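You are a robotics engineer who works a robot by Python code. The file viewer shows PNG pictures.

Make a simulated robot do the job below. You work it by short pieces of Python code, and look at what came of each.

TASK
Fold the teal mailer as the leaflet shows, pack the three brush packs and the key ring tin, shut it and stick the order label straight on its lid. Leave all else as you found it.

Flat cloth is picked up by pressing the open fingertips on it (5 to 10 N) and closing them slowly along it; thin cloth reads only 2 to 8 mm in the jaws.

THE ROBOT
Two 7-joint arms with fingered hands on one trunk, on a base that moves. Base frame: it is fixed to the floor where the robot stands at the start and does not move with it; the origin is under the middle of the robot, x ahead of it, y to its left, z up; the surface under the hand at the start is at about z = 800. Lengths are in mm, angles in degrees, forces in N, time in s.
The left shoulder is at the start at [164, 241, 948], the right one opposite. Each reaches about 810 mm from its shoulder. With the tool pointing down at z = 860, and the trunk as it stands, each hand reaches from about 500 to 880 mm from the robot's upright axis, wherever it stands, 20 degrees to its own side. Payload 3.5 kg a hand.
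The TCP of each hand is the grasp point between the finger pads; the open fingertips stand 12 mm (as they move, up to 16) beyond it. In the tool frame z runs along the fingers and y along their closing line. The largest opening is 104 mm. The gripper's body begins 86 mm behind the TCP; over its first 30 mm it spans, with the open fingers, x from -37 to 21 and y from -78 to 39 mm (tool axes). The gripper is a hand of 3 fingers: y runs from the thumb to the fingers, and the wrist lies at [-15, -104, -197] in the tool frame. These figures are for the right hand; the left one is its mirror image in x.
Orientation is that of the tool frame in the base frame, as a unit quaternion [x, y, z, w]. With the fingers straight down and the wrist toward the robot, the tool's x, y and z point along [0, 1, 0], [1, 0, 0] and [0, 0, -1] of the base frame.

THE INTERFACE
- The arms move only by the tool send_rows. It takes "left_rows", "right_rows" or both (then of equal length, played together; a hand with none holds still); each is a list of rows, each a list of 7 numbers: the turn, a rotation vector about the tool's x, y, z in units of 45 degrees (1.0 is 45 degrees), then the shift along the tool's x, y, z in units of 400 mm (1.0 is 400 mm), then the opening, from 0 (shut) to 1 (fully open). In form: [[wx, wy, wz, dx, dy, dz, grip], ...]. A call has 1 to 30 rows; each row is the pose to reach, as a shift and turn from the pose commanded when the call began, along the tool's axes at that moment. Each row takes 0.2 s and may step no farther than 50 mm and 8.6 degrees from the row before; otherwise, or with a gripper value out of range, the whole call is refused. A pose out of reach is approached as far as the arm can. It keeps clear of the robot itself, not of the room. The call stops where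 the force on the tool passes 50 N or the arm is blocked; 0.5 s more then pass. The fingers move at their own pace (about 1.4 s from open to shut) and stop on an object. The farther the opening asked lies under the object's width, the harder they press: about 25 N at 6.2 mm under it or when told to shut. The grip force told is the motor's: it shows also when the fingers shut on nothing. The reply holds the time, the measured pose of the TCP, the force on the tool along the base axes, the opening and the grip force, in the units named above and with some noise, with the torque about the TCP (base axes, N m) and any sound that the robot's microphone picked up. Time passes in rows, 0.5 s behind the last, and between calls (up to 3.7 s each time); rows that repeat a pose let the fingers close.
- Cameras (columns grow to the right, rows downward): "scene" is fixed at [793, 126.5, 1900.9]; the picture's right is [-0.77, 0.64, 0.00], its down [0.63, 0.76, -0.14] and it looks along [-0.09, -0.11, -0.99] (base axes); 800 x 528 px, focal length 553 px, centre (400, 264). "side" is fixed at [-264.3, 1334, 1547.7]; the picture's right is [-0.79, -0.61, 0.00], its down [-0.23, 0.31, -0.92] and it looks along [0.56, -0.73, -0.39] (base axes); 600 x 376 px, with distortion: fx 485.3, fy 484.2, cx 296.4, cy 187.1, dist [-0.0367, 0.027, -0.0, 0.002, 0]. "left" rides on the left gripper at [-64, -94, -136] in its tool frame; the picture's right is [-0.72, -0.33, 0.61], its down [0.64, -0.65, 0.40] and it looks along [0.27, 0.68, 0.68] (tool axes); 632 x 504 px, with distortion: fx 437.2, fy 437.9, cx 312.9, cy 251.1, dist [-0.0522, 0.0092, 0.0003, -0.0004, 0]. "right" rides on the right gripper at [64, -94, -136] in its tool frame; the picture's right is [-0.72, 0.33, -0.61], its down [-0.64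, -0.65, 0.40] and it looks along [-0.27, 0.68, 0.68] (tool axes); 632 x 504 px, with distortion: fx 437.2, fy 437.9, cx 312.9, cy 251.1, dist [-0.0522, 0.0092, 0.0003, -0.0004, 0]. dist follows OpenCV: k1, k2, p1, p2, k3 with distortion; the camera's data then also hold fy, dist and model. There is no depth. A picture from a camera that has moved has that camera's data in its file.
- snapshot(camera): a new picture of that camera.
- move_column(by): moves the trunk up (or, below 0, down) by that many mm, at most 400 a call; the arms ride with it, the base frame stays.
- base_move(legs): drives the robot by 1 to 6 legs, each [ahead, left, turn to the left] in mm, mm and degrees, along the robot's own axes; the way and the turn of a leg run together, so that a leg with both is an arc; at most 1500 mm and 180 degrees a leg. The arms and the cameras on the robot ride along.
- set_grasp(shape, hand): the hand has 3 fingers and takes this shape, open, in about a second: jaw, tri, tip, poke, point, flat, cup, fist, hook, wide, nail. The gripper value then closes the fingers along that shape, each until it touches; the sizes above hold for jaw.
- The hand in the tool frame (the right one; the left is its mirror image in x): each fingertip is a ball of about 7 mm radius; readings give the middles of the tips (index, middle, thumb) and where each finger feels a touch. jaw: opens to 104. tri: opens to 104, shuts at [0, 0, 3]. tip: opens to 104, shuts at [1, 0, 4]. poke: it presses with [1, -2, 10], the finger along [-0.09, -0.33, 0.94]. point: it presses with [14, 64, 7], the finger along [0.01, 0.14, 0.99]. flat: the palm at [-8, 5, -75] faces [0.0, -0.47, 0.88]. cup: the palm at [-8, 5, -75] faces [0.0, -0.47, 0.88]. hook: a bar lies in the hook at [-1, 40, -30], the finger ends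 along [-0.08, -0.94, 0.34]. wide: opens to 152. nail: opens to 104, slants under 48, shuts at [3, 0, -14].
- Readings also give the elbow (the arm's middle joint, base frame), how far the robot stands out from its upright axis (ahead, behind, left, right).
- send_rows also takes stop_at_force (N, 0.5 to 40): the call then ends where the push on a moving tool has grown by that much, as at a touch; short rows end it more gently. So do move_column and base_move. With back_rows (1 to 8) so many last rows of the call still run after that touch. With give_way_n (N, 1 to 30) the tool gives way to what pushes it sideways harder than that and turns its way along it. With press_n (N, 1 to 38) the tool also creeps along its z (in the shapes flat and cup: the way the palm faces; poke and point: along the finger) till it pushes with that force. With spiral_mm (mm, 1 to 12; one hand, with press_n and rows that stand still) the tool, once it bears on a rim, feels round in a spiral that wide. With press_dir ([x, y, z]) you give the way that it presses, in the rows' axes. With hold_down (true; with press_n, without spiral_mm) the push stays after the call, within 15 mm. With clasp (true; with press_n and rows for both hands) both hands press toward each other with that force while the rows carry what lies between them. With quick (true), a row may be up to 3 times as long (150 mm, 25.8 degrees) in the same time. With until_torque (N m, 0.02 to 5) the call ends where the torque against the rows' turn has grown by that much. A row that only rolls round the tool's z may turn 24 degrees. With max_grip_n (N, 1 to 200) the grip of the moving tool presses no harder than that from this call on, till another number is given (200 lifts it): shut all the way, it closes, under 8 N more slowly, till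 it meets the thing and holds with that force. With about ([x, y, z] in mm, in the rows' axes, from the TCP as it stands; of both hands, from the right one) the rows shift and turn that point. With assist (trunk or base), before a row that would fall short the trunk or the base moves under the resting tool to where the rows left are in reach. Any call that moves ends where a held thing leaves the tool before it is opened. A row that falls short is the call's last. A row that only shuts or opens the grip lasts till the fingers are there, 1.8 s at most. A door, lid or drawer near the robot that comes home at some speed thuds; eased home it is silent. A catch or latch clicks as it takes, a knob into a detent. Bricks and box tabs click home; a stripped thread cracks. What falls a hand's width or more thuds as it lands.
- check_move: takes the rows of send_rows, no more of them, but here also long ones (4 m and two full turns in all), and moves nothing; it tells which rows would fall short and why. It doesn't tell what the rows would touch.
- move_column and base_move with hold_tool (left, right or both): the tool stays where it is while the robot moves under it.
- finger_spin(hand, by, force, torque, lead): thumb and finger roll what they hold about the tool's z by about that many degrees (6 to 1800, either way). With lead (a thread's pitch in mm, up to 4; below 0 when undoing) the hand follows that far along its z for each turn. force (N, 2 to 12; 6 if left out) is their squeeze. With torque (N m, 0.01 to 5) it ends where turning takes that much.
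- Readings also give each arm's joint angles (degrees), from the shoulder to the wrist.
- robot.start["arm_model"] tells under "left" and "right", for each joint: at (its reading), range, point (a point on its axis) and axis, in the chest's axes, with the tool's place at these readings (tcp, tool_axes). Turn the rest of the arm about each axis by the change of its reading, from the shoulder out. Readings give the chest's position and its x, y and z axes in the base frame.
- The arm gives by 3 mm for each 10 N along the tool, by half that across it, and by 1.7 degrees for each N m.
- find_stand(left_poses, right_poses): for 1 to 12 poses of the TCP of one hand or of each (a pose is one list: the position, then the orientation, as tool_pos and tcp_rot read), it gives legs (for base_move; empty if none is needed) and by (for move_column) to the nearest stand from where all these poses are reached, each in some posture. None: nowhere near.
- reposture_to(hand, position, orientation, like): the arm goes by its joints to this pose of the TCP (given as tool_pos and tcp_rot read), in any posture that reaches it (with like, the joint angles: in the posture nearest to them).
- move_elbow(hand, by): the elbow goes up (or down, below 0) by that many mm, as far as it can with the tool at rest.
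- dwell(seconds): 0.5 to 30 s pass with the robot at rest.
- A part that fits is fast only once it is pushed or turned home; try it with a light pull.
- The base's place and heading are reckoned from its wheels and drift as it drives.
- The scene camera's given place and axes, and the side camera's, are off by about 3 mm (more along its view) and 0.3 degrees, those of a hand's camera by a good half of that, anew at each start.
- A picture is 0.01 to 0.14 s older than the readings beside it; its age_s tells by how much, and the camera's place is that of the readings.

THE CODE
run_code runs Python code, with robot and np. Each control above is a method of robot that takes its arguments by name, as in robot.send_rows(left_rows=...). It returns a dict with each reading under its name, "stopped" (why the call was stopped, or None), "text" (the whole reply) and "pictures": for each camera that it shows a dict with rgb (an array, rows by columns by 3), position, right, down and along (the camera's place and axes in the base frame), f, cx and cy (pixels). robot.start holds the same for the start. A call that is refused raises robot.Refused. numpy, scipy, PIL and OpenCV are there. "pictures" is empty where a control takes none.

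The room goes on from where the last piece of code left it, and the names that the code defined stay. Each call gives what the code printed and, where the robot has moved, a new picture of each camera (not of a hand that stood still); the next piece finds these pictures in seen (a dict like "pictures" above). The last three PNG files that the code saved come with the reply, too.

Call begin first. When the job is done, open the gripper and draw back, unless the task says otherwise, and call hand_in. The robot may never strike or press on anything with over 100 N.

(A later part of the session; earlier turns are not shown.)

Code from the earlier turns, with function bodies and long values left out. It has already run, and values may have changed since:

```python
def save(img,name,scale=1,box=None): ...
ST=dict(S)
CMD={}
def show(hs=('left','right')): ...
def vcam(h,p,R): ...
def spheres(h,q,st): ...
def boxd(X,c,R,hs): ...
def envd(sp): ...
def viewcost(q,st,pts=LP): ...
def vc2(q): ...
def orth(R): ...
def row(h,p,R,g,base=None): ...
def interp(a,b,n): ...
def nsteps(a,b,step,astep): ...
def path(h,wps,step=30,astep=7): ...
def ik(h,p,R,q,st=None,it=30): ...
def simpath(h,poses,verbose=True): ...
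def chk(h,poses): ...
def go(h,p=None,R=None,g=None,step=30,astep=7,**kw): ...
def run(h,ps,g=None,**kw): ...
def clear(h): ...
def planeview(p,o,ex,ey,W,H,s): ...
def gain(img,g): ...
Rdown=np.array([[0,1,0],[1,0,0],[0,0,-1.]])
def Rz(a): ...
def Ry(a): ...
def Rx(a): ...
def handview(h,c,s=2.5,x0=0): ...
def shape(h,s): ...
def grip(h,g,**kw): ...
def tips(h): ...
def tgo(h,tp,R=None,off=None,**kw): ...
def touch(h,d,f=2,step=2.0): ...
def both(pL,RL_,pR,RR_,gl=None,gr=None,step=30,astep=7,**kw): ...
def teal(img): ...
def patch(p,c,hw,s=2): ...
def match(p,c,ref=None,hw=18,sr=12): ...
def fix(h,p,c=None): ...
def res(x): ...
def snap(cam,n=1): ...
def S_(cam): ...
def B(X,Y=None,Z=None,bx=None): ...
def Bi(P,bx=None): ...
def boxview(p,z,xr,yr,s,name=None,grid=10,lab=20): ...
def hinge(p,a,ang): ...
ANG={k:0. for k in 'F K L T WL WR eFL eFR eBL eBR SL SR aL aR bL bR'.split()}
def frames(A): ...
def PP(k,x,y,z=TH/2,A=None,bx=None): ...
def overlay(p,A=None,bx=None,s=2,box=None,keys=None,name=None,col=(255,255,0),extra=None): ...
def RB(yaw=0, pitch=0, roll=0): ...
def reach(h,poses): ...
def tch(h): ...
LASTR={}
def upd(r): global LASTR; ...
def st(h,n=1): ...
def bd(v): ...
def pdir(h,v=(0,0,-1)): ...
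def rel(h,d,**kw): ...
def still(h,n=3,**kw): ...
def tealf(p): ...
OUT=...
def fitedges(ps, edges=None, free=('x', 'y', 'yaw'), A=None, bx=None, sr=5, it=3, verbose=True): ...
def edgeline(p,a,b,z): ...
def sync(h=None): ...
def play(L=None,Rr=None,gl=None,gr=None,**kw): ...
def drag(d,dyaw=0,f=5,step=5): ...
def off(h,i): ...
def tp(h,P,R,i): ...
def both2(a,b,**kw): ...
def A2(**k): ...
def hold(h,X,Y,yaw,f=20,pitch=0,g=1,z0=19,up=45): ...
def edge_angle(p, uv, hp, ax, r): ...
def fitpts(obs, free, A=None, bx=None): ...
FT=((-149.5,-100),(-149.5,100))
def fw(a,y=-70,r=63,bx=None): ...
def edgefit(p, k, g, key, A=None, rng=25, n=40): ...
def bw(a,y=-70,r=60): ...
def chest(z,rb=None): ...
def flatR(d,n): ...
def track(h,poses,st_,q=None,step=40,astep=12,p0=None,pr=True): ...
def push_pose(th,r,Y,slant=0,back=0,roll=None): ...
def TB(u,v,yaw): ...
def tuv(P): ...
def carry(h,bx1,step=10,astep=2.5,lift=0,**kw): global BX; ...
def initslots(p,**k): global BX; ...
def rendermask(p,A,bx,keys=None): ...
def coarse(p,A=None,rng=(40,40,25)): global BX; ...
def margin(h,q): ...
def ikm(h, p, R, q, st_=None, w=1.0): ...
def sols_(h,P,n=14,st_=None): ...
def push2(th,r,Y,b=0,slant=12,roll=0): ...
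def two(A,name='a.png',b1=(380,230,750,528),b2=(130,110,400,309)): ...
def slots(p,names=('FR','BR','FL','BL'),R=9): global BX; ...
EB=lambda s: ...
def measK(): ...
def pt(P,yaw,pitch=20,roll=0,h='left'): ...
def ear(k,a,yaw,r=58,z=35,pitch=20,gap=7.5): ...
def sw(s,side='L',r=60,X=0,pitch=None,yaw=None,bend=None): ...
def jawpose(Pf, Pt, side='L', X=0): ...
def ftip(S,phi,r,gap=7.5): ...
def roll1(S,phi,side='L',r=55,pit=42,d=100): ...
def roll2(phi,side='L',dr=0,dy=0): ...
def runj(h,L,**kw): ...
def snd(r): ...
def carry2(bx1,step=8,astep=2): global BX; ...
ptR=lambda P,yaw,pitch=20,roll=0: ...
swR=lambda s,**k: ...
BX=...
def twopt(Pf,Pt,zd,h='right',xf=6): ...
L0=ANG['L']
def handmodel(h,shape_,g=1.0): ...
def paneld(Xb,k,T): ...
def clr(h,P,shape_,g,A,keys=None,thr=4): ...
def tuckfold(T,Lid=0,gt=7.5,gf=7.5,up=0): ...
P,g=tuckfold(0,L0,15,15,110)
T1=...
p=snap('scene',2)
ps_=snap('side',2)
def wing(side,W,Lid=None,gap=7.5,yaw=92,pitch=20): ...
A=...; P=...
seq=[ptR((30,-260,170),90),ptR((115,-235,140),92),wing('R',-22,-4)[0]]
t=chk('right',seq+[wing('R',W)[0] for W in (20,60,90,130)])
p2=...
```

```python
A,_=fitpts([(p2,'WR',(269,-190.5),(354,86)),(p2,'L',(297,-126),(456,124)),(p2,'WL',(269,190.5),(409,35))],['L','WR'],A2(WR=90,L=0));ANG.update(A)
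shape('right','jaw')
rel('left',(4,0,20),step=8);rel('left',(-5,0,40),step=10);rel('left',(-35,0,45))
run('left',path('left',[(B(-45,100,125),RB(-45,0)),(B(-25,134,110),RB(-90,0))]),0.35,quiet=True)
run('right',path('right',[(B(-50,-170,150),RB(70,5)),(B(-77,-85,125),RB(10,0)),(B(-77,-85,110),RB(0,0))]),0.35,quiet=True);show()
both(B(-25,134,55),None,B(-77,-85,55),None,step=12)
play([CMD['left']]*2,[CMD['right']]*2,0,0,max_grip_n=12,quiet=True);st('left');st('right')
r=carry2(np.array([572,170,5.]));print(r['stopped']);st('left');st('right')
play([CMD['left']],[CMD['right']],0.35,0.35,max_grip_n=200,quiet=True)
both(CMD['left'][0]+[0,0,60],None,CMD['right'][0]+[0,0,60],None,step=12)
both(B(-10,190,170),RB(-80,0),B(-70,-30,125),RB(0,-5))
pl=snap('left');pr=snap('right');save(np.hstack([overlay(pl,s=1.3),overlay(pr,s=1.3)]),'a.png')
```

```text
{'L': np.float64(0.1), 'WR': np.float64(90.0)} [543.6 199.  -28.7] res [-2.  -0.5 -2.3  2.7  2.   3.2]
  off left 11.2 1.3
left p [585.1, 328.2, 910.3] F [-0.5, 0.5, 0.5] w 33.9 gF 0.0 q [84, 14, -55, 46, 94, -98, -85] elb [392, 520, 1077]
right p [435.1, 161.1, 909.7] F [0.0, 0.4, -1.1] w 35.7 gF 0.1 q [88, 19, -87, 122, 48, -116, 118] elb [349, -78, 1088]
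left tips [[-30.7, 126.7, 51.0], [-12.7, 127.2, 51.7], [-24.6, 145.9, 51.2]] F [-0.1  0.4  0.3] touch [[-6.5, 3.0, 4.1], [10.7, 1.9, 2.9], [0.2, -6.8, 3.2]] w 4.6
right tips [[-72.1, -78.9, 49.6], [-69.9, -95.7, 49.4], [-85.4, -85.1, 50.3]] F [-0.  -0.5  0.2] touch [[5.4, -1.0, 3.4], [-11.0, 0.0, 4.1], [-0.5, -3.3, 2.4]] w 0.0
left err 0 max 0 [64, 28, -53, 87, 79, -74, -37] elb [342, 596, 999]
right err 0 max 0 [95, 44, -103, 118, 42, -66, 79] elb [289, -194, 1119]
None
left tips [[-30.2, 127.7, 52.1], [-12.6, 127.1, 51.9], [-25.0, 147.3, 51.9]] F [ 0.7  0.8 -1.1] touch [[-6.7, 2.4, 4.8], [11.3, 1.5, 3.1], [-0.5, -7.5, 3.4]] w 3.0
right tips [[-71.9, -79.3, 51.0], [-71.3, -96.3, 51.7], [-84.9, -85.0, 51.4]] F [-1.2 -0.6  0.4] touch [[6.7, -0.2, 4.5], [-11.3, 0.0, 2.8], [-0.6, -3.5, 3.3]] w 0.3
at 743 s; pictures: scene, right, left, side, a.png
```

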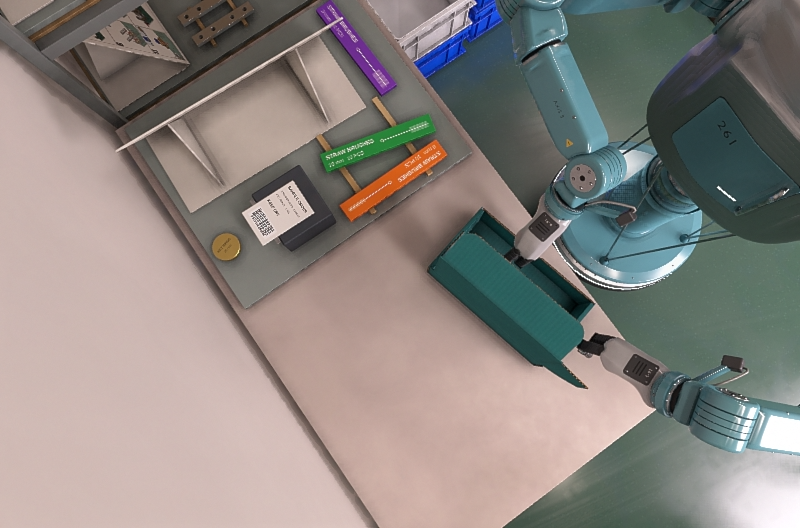

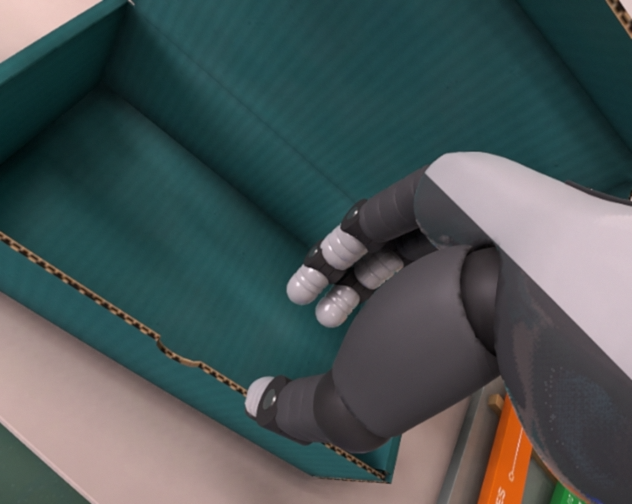

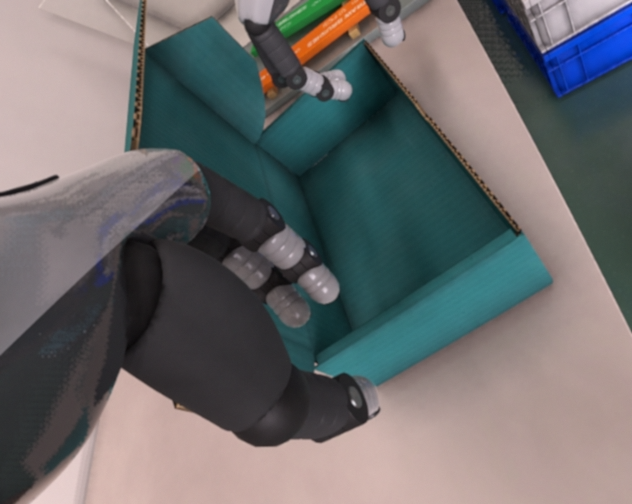

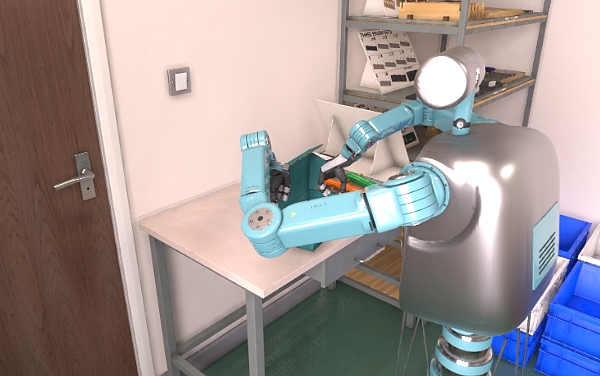

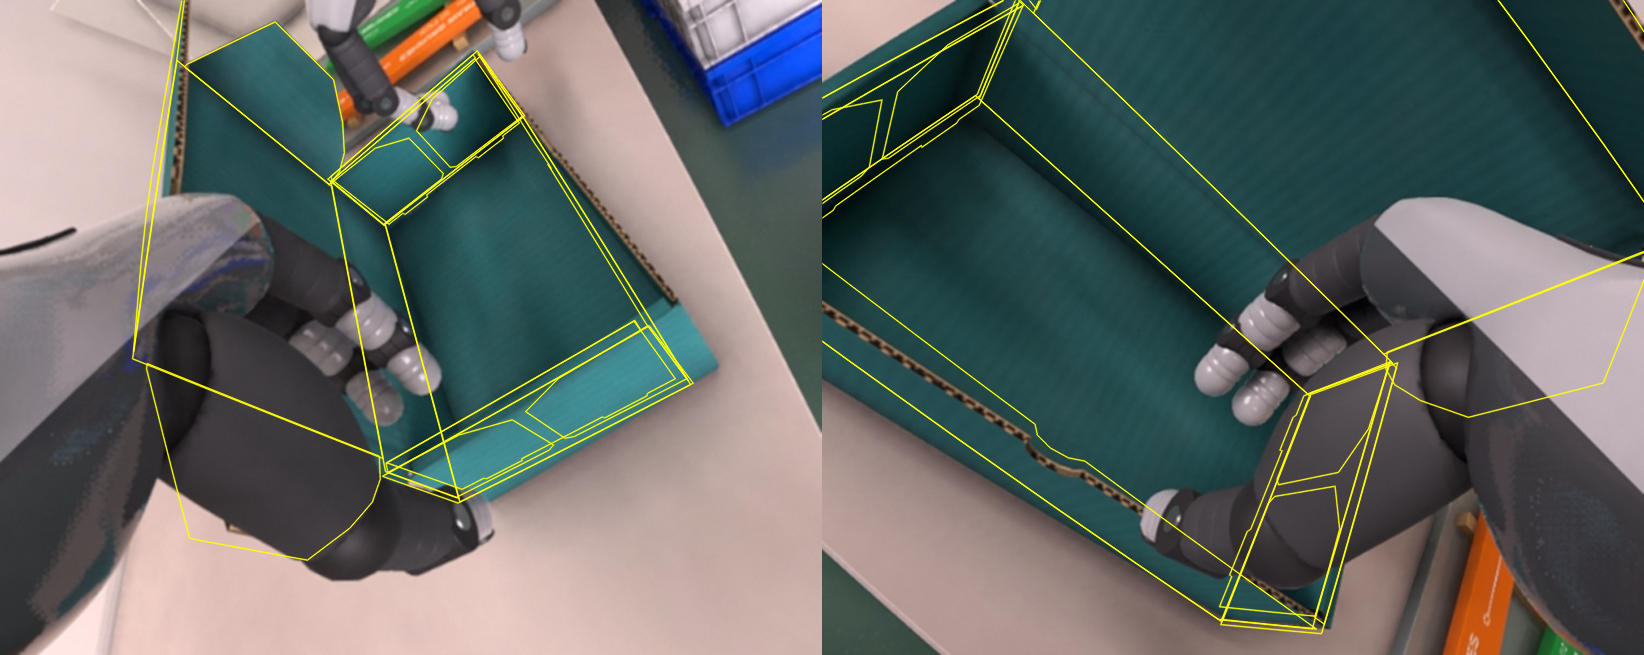

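```python
import inspect
obs=[(pl,'base',(-78,138),(552,281)),(pl,'base',(75,-129),(301,176)),(pl,'F',FT,(450,150)),(pl,'WR',(269,-190.5),(212,17)),
(pr,'base',(75,129),(101,86)),(pr,'F',FT,(80,286)),(pr,'base',(-78,-138),(311,477))]
a_,b_=fitpts(obs,['x','y','yaw'])
BX[:]=b_
a=overlay(pl,s=1.5);b=overlay(pr,s=1.5);save(np.hstack([a,b]),'a.png')
two(ANG,'b.png')
```

```text
{} [565.5 171.7   8.4] res [-0.2  1.7 -2.9  3.7  1.8 -1.6  1.8  3.1 -2.   3.1  0.3  2.6]
at 743 s; pictures: a.png, b.png
```

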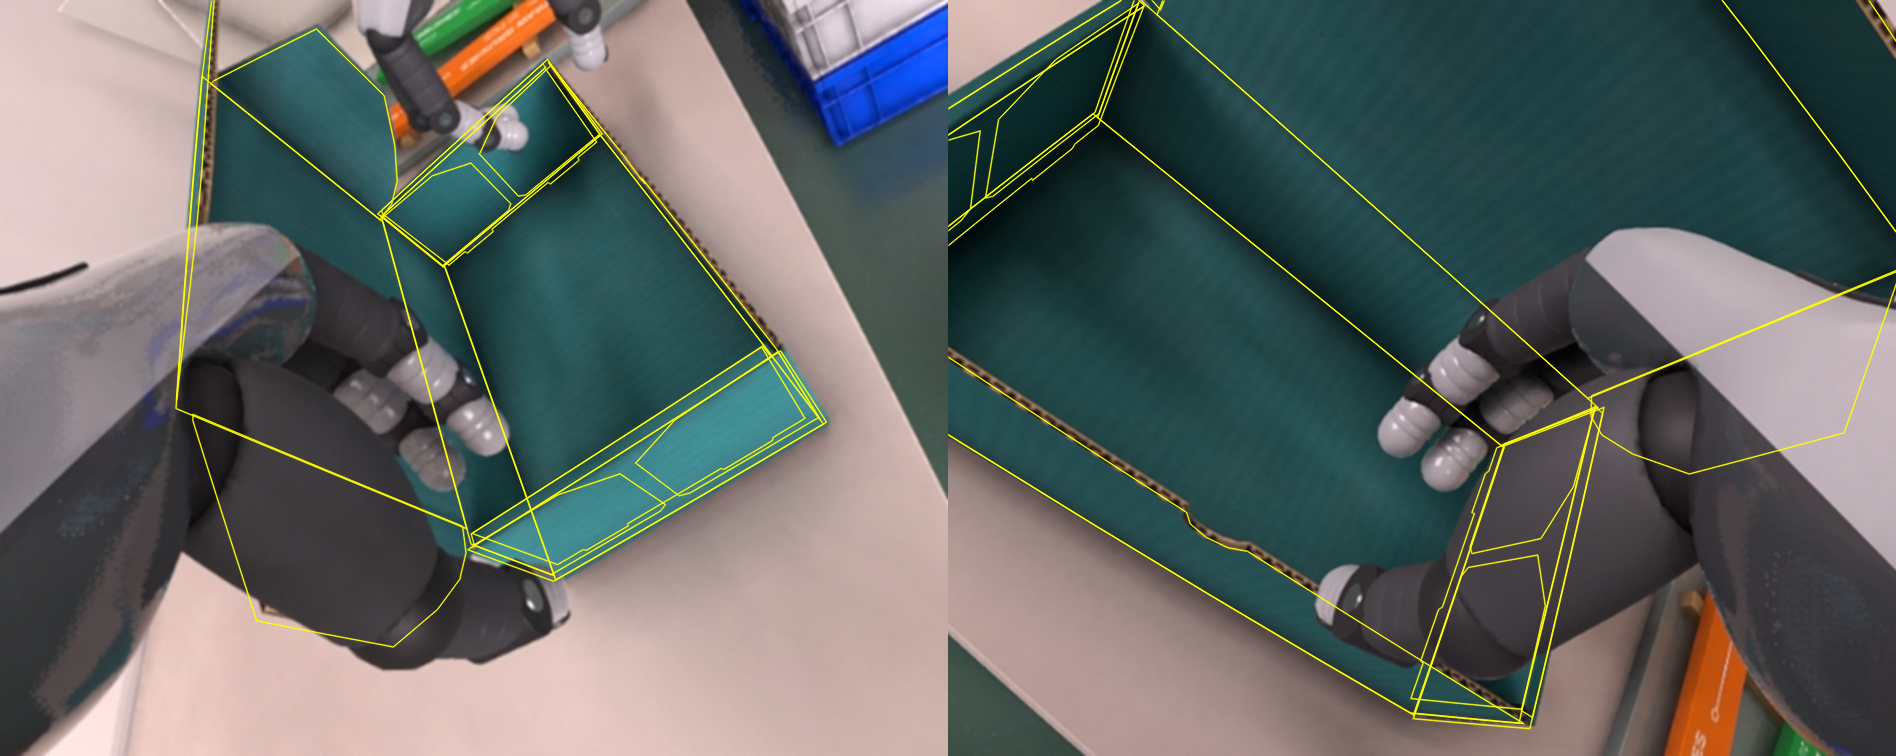

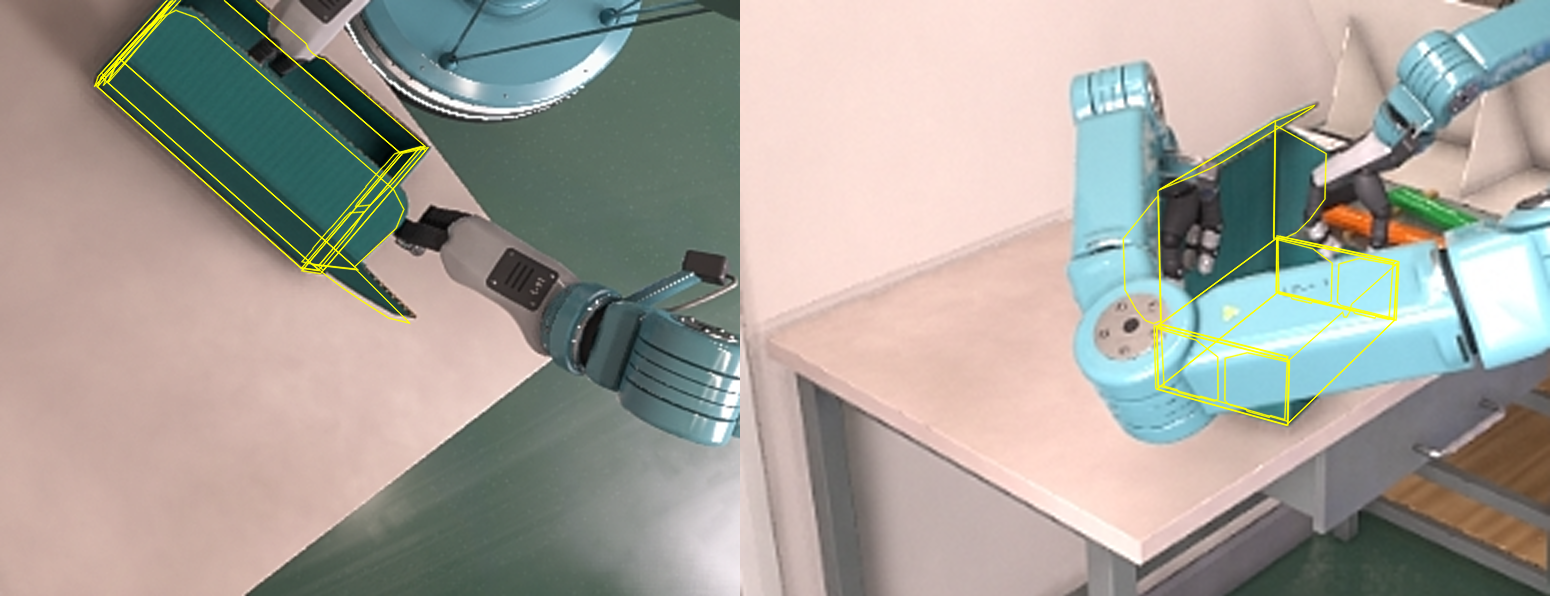

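```python
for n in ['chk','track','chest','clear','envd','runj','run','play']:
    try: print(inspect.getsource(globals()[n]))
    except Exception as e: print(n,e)
for Y in (-45,-10,10):
    for z in (100,60,30,13):
        P=(B(-17,Y,z),RB(0,-1)); print(Y,z,clr('right',P,'jaw',0.68,ANG,thr=6))
print(chk('right',[(B(-17,-10,110),RB(0,-1)),(B(-17,-10,13),RB(0,-1))]))
wp=[pt((30,260,170),-90),pt((115,235,140),-92),wing('L',-22,-4)[0]]+[wing('L',a)[0] for a in (-15,20,60,90,130)]
print(chk('left',wp))
print(track('left',path('left',wp)))
```

```text
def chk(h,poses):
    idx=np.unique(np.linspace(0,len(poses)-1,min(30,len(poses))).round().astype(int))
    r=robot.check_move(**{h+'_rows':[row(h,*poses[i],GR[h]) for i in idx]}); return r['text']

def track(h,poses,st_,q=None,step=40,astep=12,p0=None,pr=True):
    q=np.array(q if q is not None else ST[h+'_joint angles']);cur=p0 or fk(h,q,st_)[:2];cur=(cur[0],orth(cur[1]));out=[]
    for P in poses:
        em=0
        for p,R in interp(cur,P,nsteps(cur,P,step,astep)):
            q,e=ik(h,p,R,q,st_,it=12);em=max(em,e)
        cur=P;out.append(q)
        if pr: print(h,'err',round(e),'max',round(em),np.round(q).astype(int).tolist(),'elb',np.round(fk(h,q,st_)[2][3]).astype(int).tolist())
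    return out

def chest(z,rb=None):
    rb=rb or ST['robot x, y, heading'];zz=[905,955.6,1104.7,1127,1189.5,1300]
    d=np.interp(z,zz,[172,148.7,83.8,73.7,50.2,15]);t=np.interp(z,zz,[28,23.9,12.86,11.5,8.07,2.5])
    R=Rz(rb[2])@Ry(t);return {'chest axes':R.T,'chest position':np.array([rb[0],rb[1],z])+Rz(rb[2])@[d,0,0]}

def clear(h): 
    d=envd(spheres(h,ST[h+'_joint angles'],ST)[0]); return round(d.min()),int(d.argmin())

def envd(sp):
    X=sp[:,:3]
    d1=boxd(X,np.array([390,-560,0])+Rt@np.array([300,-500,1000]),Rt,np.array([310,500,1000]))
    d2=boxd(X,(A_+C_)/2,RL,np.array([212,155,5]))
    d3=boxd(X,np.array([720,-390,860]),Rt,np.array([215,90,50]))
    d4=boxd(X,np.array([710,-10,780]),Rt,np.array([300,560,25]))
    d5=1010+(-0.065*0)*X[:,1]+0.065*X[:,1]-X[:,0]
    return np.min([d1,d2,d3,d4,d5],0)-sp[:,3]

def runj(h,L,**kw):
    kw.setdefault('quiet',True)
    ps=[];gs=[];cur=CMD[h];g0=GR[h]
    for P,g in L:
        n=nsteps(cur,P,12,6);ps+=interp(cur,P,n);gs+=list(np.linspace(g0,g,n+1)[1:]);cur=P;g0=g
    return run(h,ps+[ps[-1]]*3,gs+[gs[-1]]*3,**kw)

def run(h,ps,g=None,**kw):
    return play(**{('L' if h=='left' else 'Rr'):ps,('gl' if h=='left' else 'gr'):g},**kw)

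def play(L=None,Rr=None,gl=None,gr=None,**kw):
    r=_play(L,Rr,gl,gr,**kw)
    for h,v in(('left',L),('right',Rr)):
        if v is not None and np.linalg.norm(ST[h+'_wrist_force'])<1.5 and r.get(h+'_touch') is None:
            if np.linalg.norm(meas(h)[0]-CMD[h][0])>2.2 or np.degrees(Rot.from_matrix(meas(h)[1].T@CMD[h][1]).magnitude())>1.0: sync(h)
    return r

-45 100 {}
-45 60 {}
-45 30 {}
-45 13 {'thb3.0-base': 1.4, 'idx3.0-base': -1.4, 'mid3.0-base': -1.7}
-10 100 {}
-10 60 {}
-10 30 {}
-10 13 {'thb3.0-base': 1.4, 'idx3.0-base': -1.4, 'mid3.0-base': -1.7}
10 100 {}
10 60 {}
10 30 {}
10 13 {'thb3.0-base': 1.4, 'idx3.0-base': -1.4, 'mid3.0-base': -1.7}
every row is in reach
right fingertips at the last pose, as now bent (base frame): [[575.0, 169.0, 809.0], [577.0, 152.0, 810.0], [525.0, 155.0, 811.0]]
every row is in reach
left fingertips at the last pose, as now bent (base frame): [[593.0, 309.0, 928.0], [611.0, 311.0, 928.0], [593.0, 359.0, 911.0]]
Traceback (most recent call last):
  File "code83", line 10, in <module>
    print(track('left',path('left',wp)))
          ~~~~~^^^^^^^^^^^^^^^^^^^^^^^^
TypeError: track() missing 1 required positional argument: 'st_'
at 743 s; pictures: scene, side
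```

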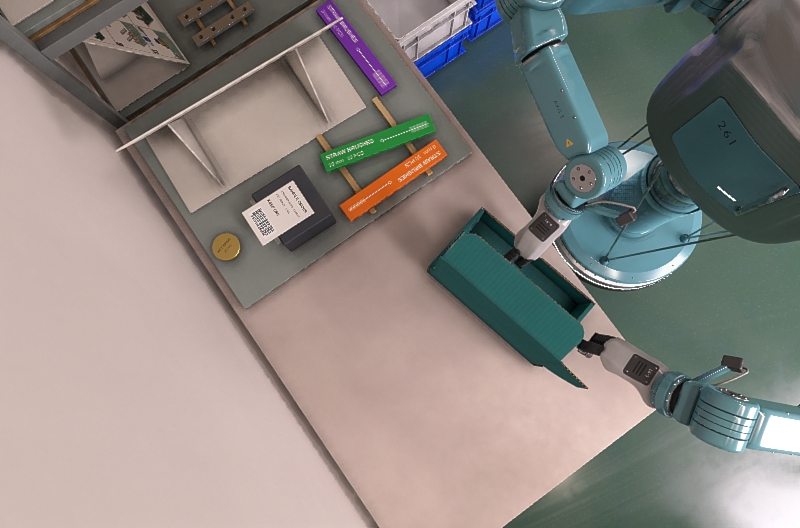

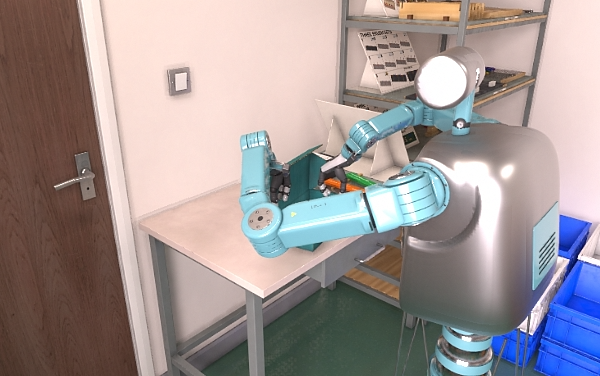

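```python
print(ST['left_elbow'] if 'left_elbow' in ST else [k for k in ST])
_=track('left',wp,ST)
for a in (60,90,110,130):
    P,A=wing('L',a); print(a,clr('left',P,'point',1,A,thr=3), Bi(P[0]).round())
grip('right',0.68)
hold('right',-17,-20,0,25,pitch=-1,g=0.68,up=110)
shape('left','point')
run('left',path('left',wp[:3]),quiet=True);st('left');st('right')
pl=snap('left');overlay(pl,s=1.5,name='a.png')
```

```text
[343.1, 639.8, 1057.8]
left err 0 max 0 [59, 50, -31, 78, 111, -82, -64] elb [284, 701, 1032]
left err 0 max 0 [81, 29, -39, 27, 103, -91, -88] elb [373, 600, 1078]
left err 0 max 0 [77, 26, -40, 39, 102, -84, -79] elb [372, 587, 1058]
left err 0 max 0 [75, 28, -39, 43, 103, -83, -77] elb [366, 596, 1051]
left err 0 max 0 [65, 37, -38, 67, 104, -79, -66] elb [330, 640, 1021]
left err 0 max 0 [59, 40, -38, 80, 103, -73, -60] elb [309, 655, 1004]
left err 0 max 0 [61, 37, -39, 81, 101, -72, -56] elb [318, 643, 1004]
left err 0 max 0 [66, 31, -41, 74, 99, -72, -56] elb [342, 612, 1013]
60 {'idx3.0-WL': -0.8} [ 38. 219. 107.]
90 {'idx3.0-WL': -0.7} [ 36. 194. 114.]
110 {'idx3.0-WL': -0.6} [ 42. 175. 119.]
130 {'idx3.0-WL': -0.3} [ 54. 158. 122.]
right tips [[31.3, -14.2, 10.9], [27.5, -30.9, 11.4], [-57.4, -19.6, 11.7]] F [-2.7 -1.8 19.1] touch [[9.7, 47.7, 11.5], [-8.6, 40.2, 11.1], [2.8, -50.4, 10.8]] w 71.5
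left tips [[107.7, 168.7, 138.9], [132.9, 253.7, 168.7], [105.3, 209.2, 153.4]] F [-0.3  0.6  0.4] touch None w 95.9
right tips [[31.0, -14.8, 9.4], [27.8, -30.9, 9.9], [-51.0, -19.5, 10.4]] F [ 1.  -0.3 23.5] touch [[9.6, 45.8, 10.8], [-8.3, 37.9, 10.3], [3.4, -44.1, 11.2]] w 65.6
at 754 s; pictures: scene, right, left, side, a.png
```

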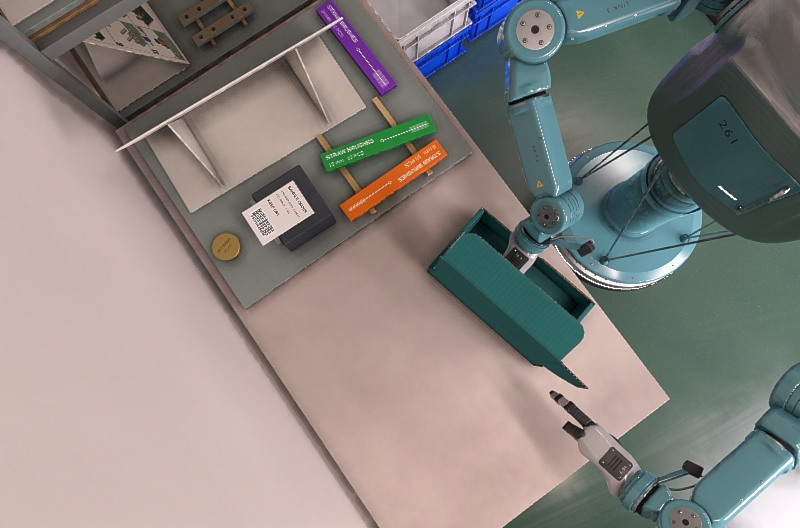

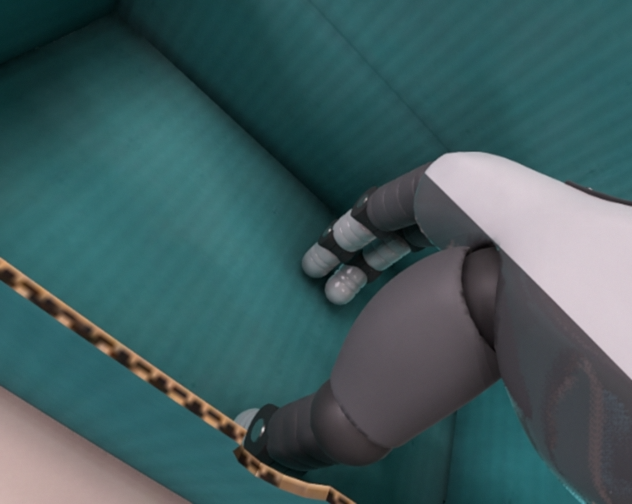

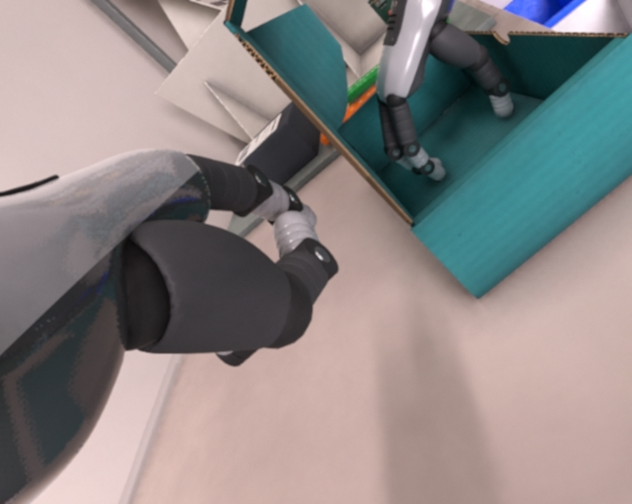

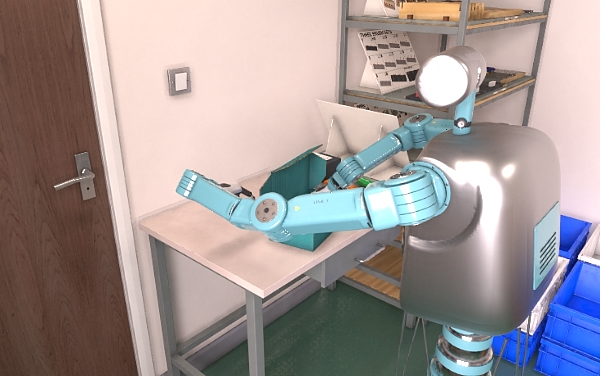

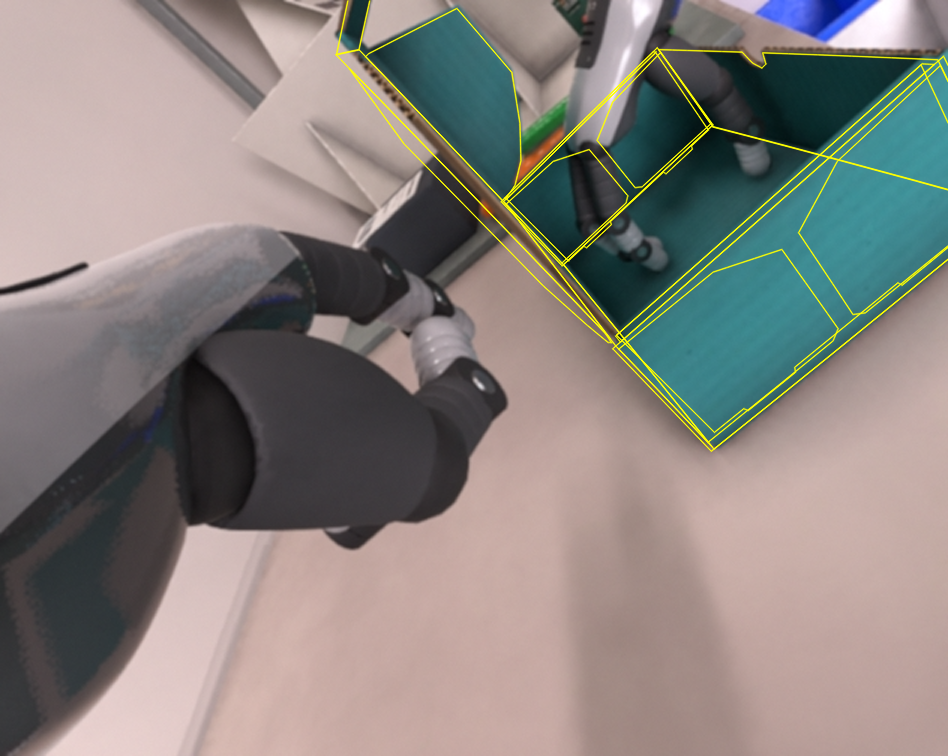

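```python
r=run('left',[wing('L',a)[0] for a in np.arange(-15,46,5)],quiet=True);st('left');snd(r)
r=run('left',[wing('L',a)[0] for a in np.arange(50,96,5)],quiet=True);st('left');st('right');snd(r)
A=wing('L',95)[1]
two(A,'a.png');pl=snap('left');overlay(pl,A,s=1.5,name='b.png')
```

```text
left tips [[29.8, 171.6, 129.1], [55.6, 254.8, 159.5], [27.9, 210.3, 144.5]] F [2.9 0.3 1. ] touch [[-18.7, 67.8, 6.2], None, None] w 0.0
left tips [[21.3, 133.4, 135.9], [45.7, 216.0, 165.3], [17.7, 171.7, 150.3]] F [ 0.4  2.1 -1.2] touch [[-10.3, 67.4, 5.0], None, None] w 96.1
right tips [[30.8, -14.7, 9.7], [28.0, -30.8, 9.9], [-51.5, -19.9, 11.4]] F [ 0.8 -1.8 23.3] touch [[9.3, 44.6, 11.7], [-9.2, 38.3, 10.6], [3.3, -44.0, 11.8]] w 65.6
at 759 s; pictures: scene, left, side, a.png, b.png
```

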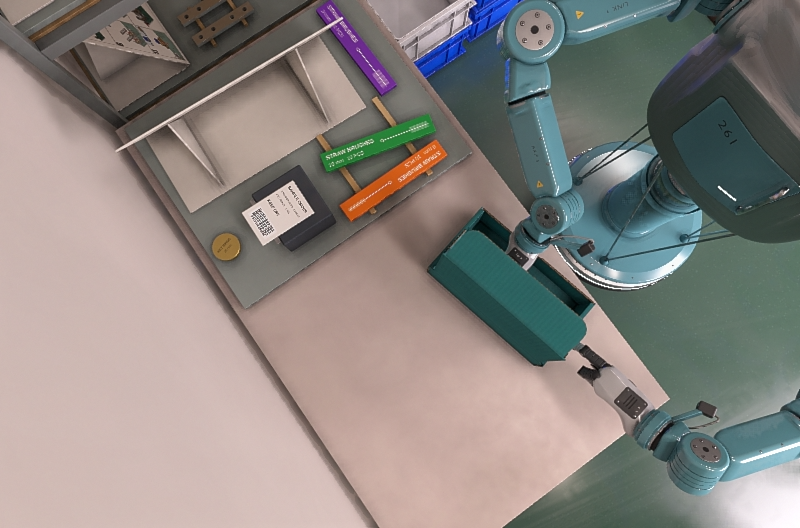

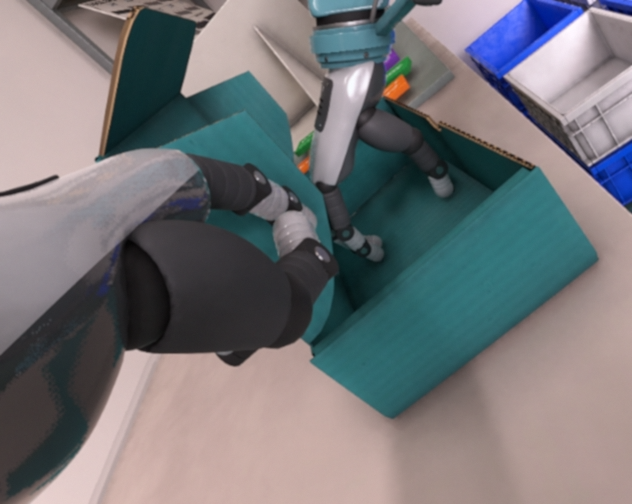

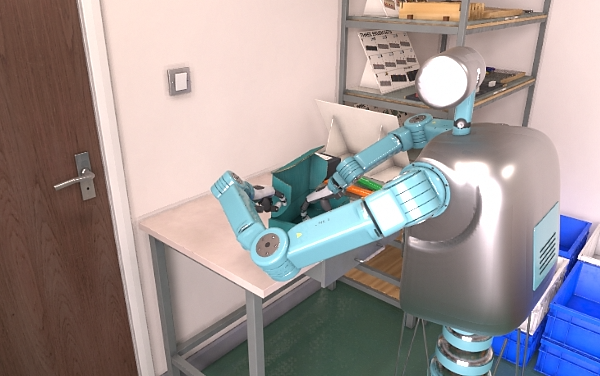

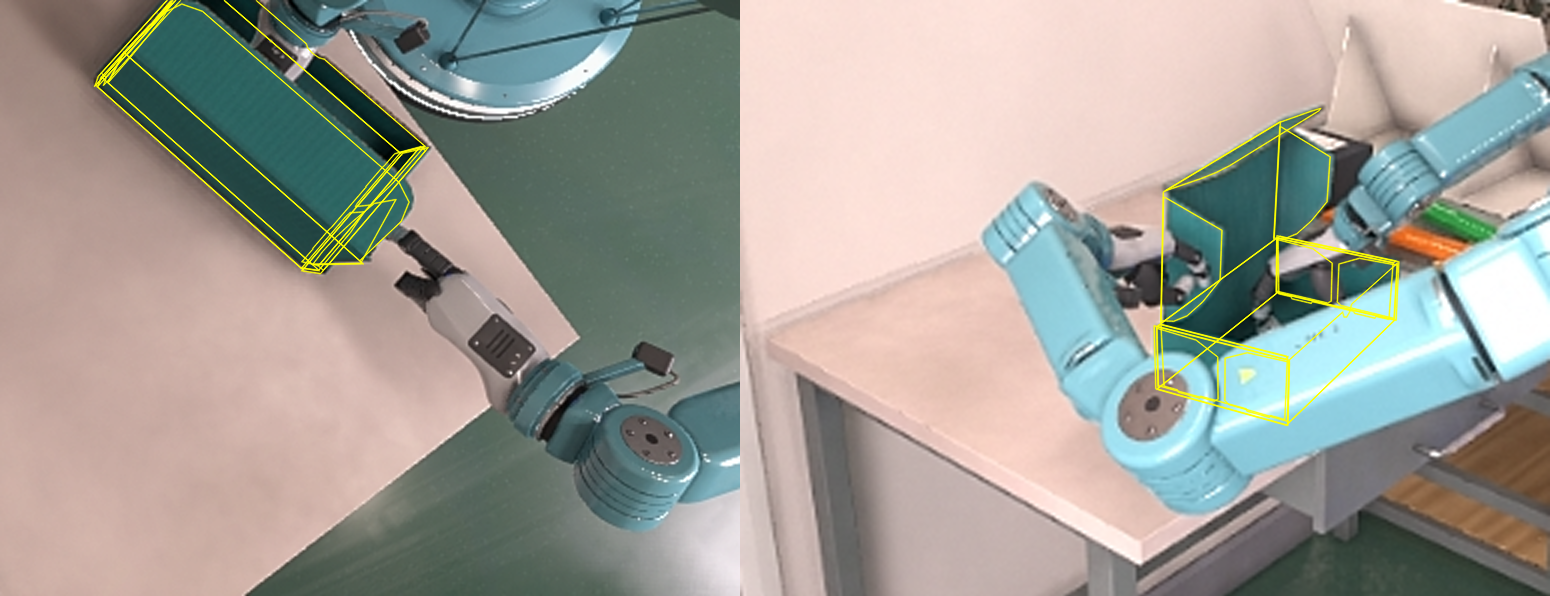

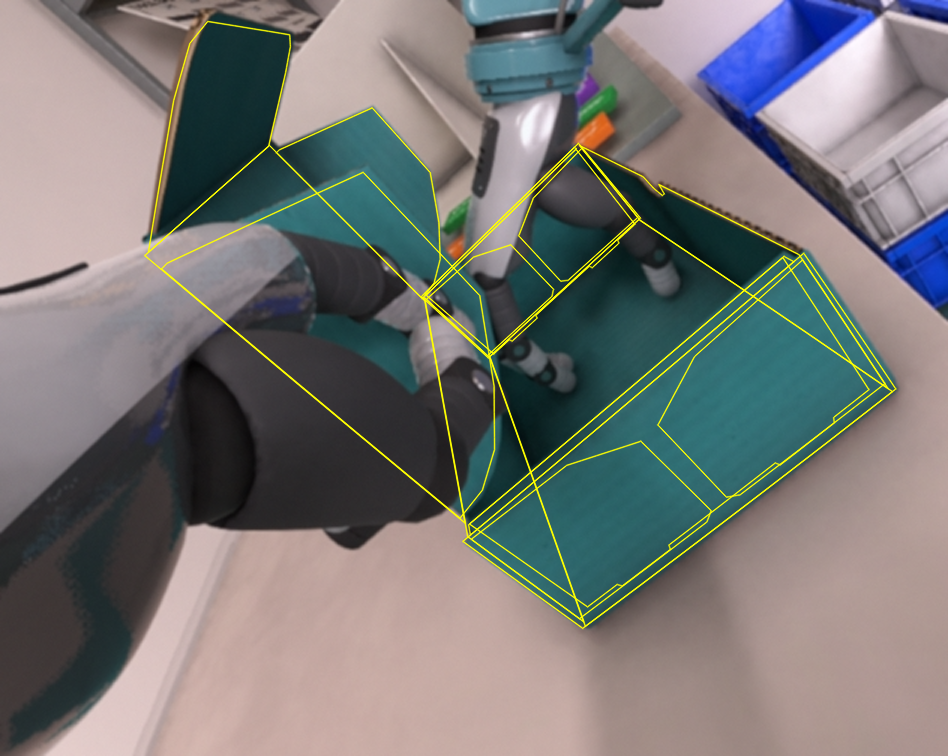

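```python
r=run('left',[wing('L',a)[0] for a in list(np.arange(100,131,5))+[132,132,132]],quiet=True);st('left');snd(r)
r=run('left',[wing('L',a,-4)[0] for a in np.arange(130,70,-5)],quiet=True);st('left');snd(r)
r=run('left',path('left',[pt((30,230,170),-85,10)]),quiet=True);st('left');st('right')
ANG['WL']=91
two(ANG,'a.png');pl=snap('left');overlay(pl,s=1.5,name='b.png')
```

```text
left tips [[37.7, 98.3, 146.1], [63.9, 183.4, 173.9], [35.8, 139.2, 159.0]] F [-1.7  2.   0.7] touch [[-10.7, 70.7, 4.3], None, None] w 0.0
left tips [[35.3, 149.5, 142.7], [60.1, 233.5, 172.3], [32.3, 189.1, 157.3]] F [0.  0.3 0.1] touch None w 96.4
left tips [[31.7, 232.3, 167.4], [46.7, 311.8, 212.1], [24.2, 267.9, 189.1]] F [ 0.3 -0.3 -0.2] touch None w 96.4
right tips [[30.8, -14.6, 9.7], [28.0, -30.7, 9.9], [-51.0, -20.7, 10.8]] F [ 0.4 -2.6 26. ] touch [[8.6, 46.5, 11.1], [-8.9, 38.1, 11.4], [3.1, -44.0, 10.5]] w 65.6
at 766 s; pictures: scene, left, side, a.png, b.png
```

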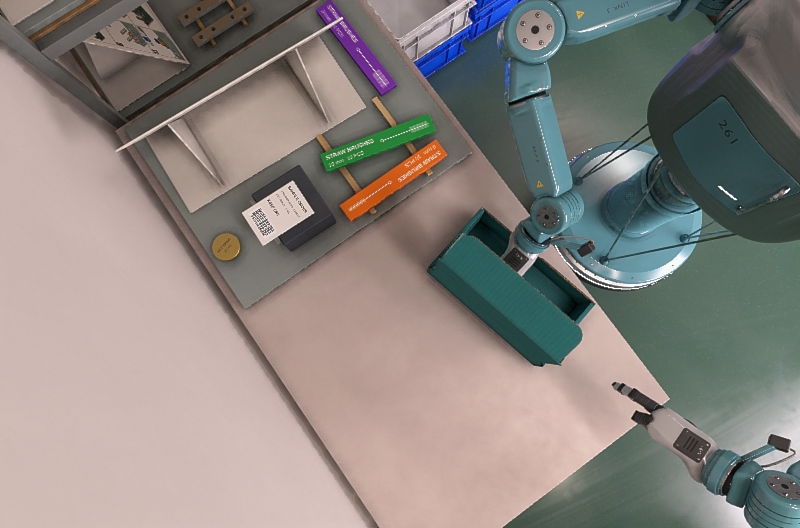

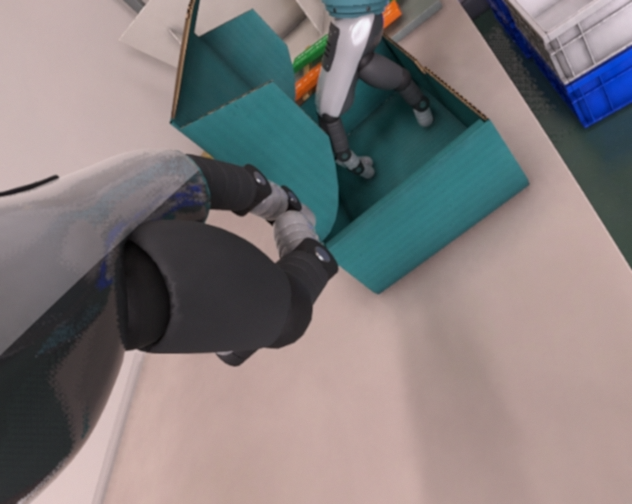

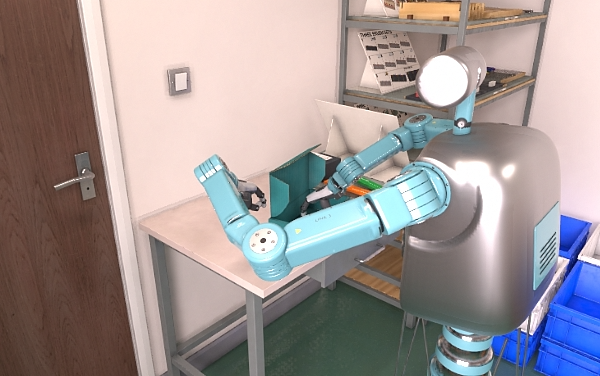

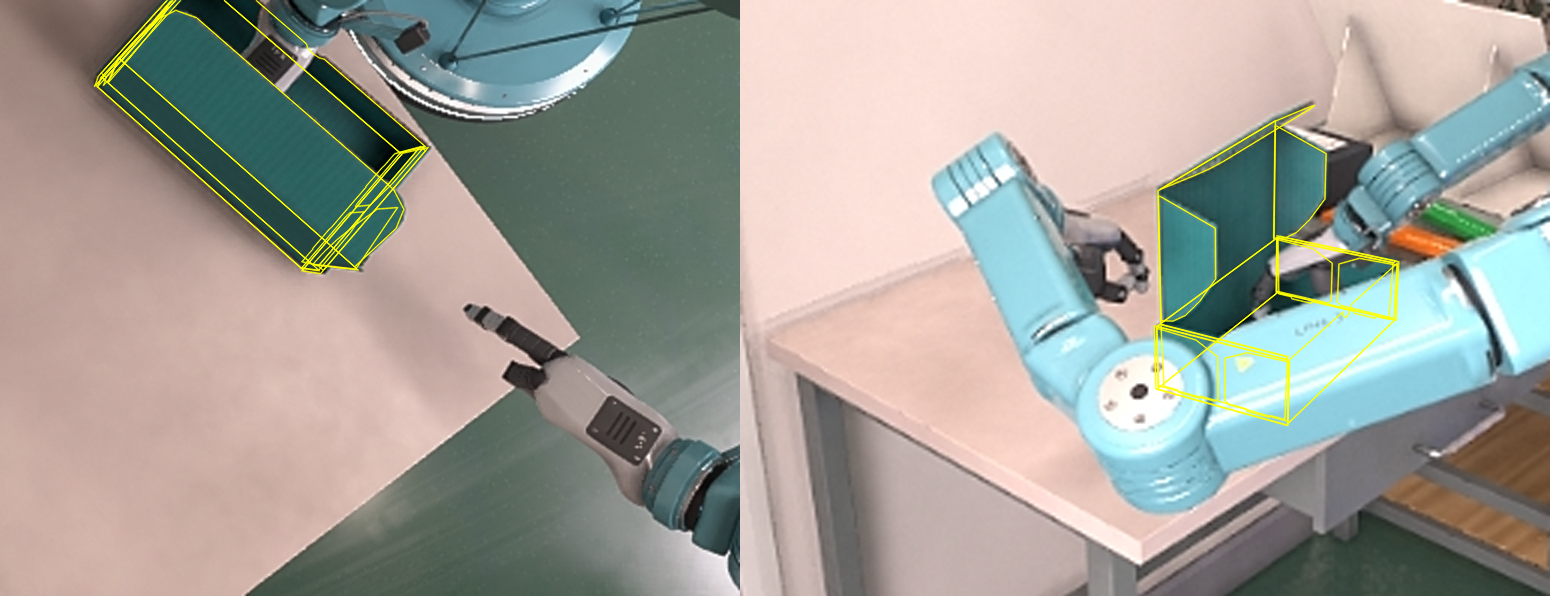

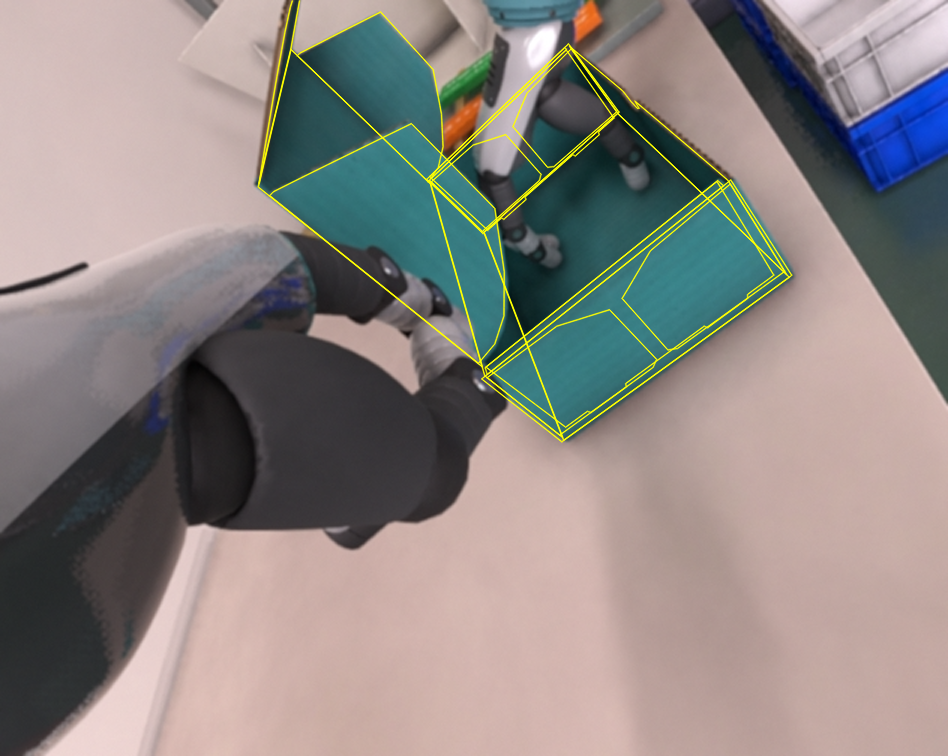

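```python
rel('right',[0,0,30]);sync('right')
go('right',B(-22,-20,115),RB(0,-1),g=0.68,quiet=True)
go('right',B(-90,-40,150),RB(0,0),quiet=True)
shape('left','jaw')
P1=(np.array([470,-110,1000.]),Rz(-10)@Rdown)
_=track('right',[P1],ST)
go('right',*P1,quiet=True);print(clear('right'))
g1=snap('right',2);save(g1['rgb'],'a.png',2)
sc=snap('scene',3);save(sc['rgb'],'b.png',4,(190,0,490,300))
```

```text
right err 0 max 0 [116, 76, -98, 124, 67, -73, 58] elb [147, -281, 1173]
(166, 1)
at 774 s; pictures: scene, right, side, a.png, b.png
```

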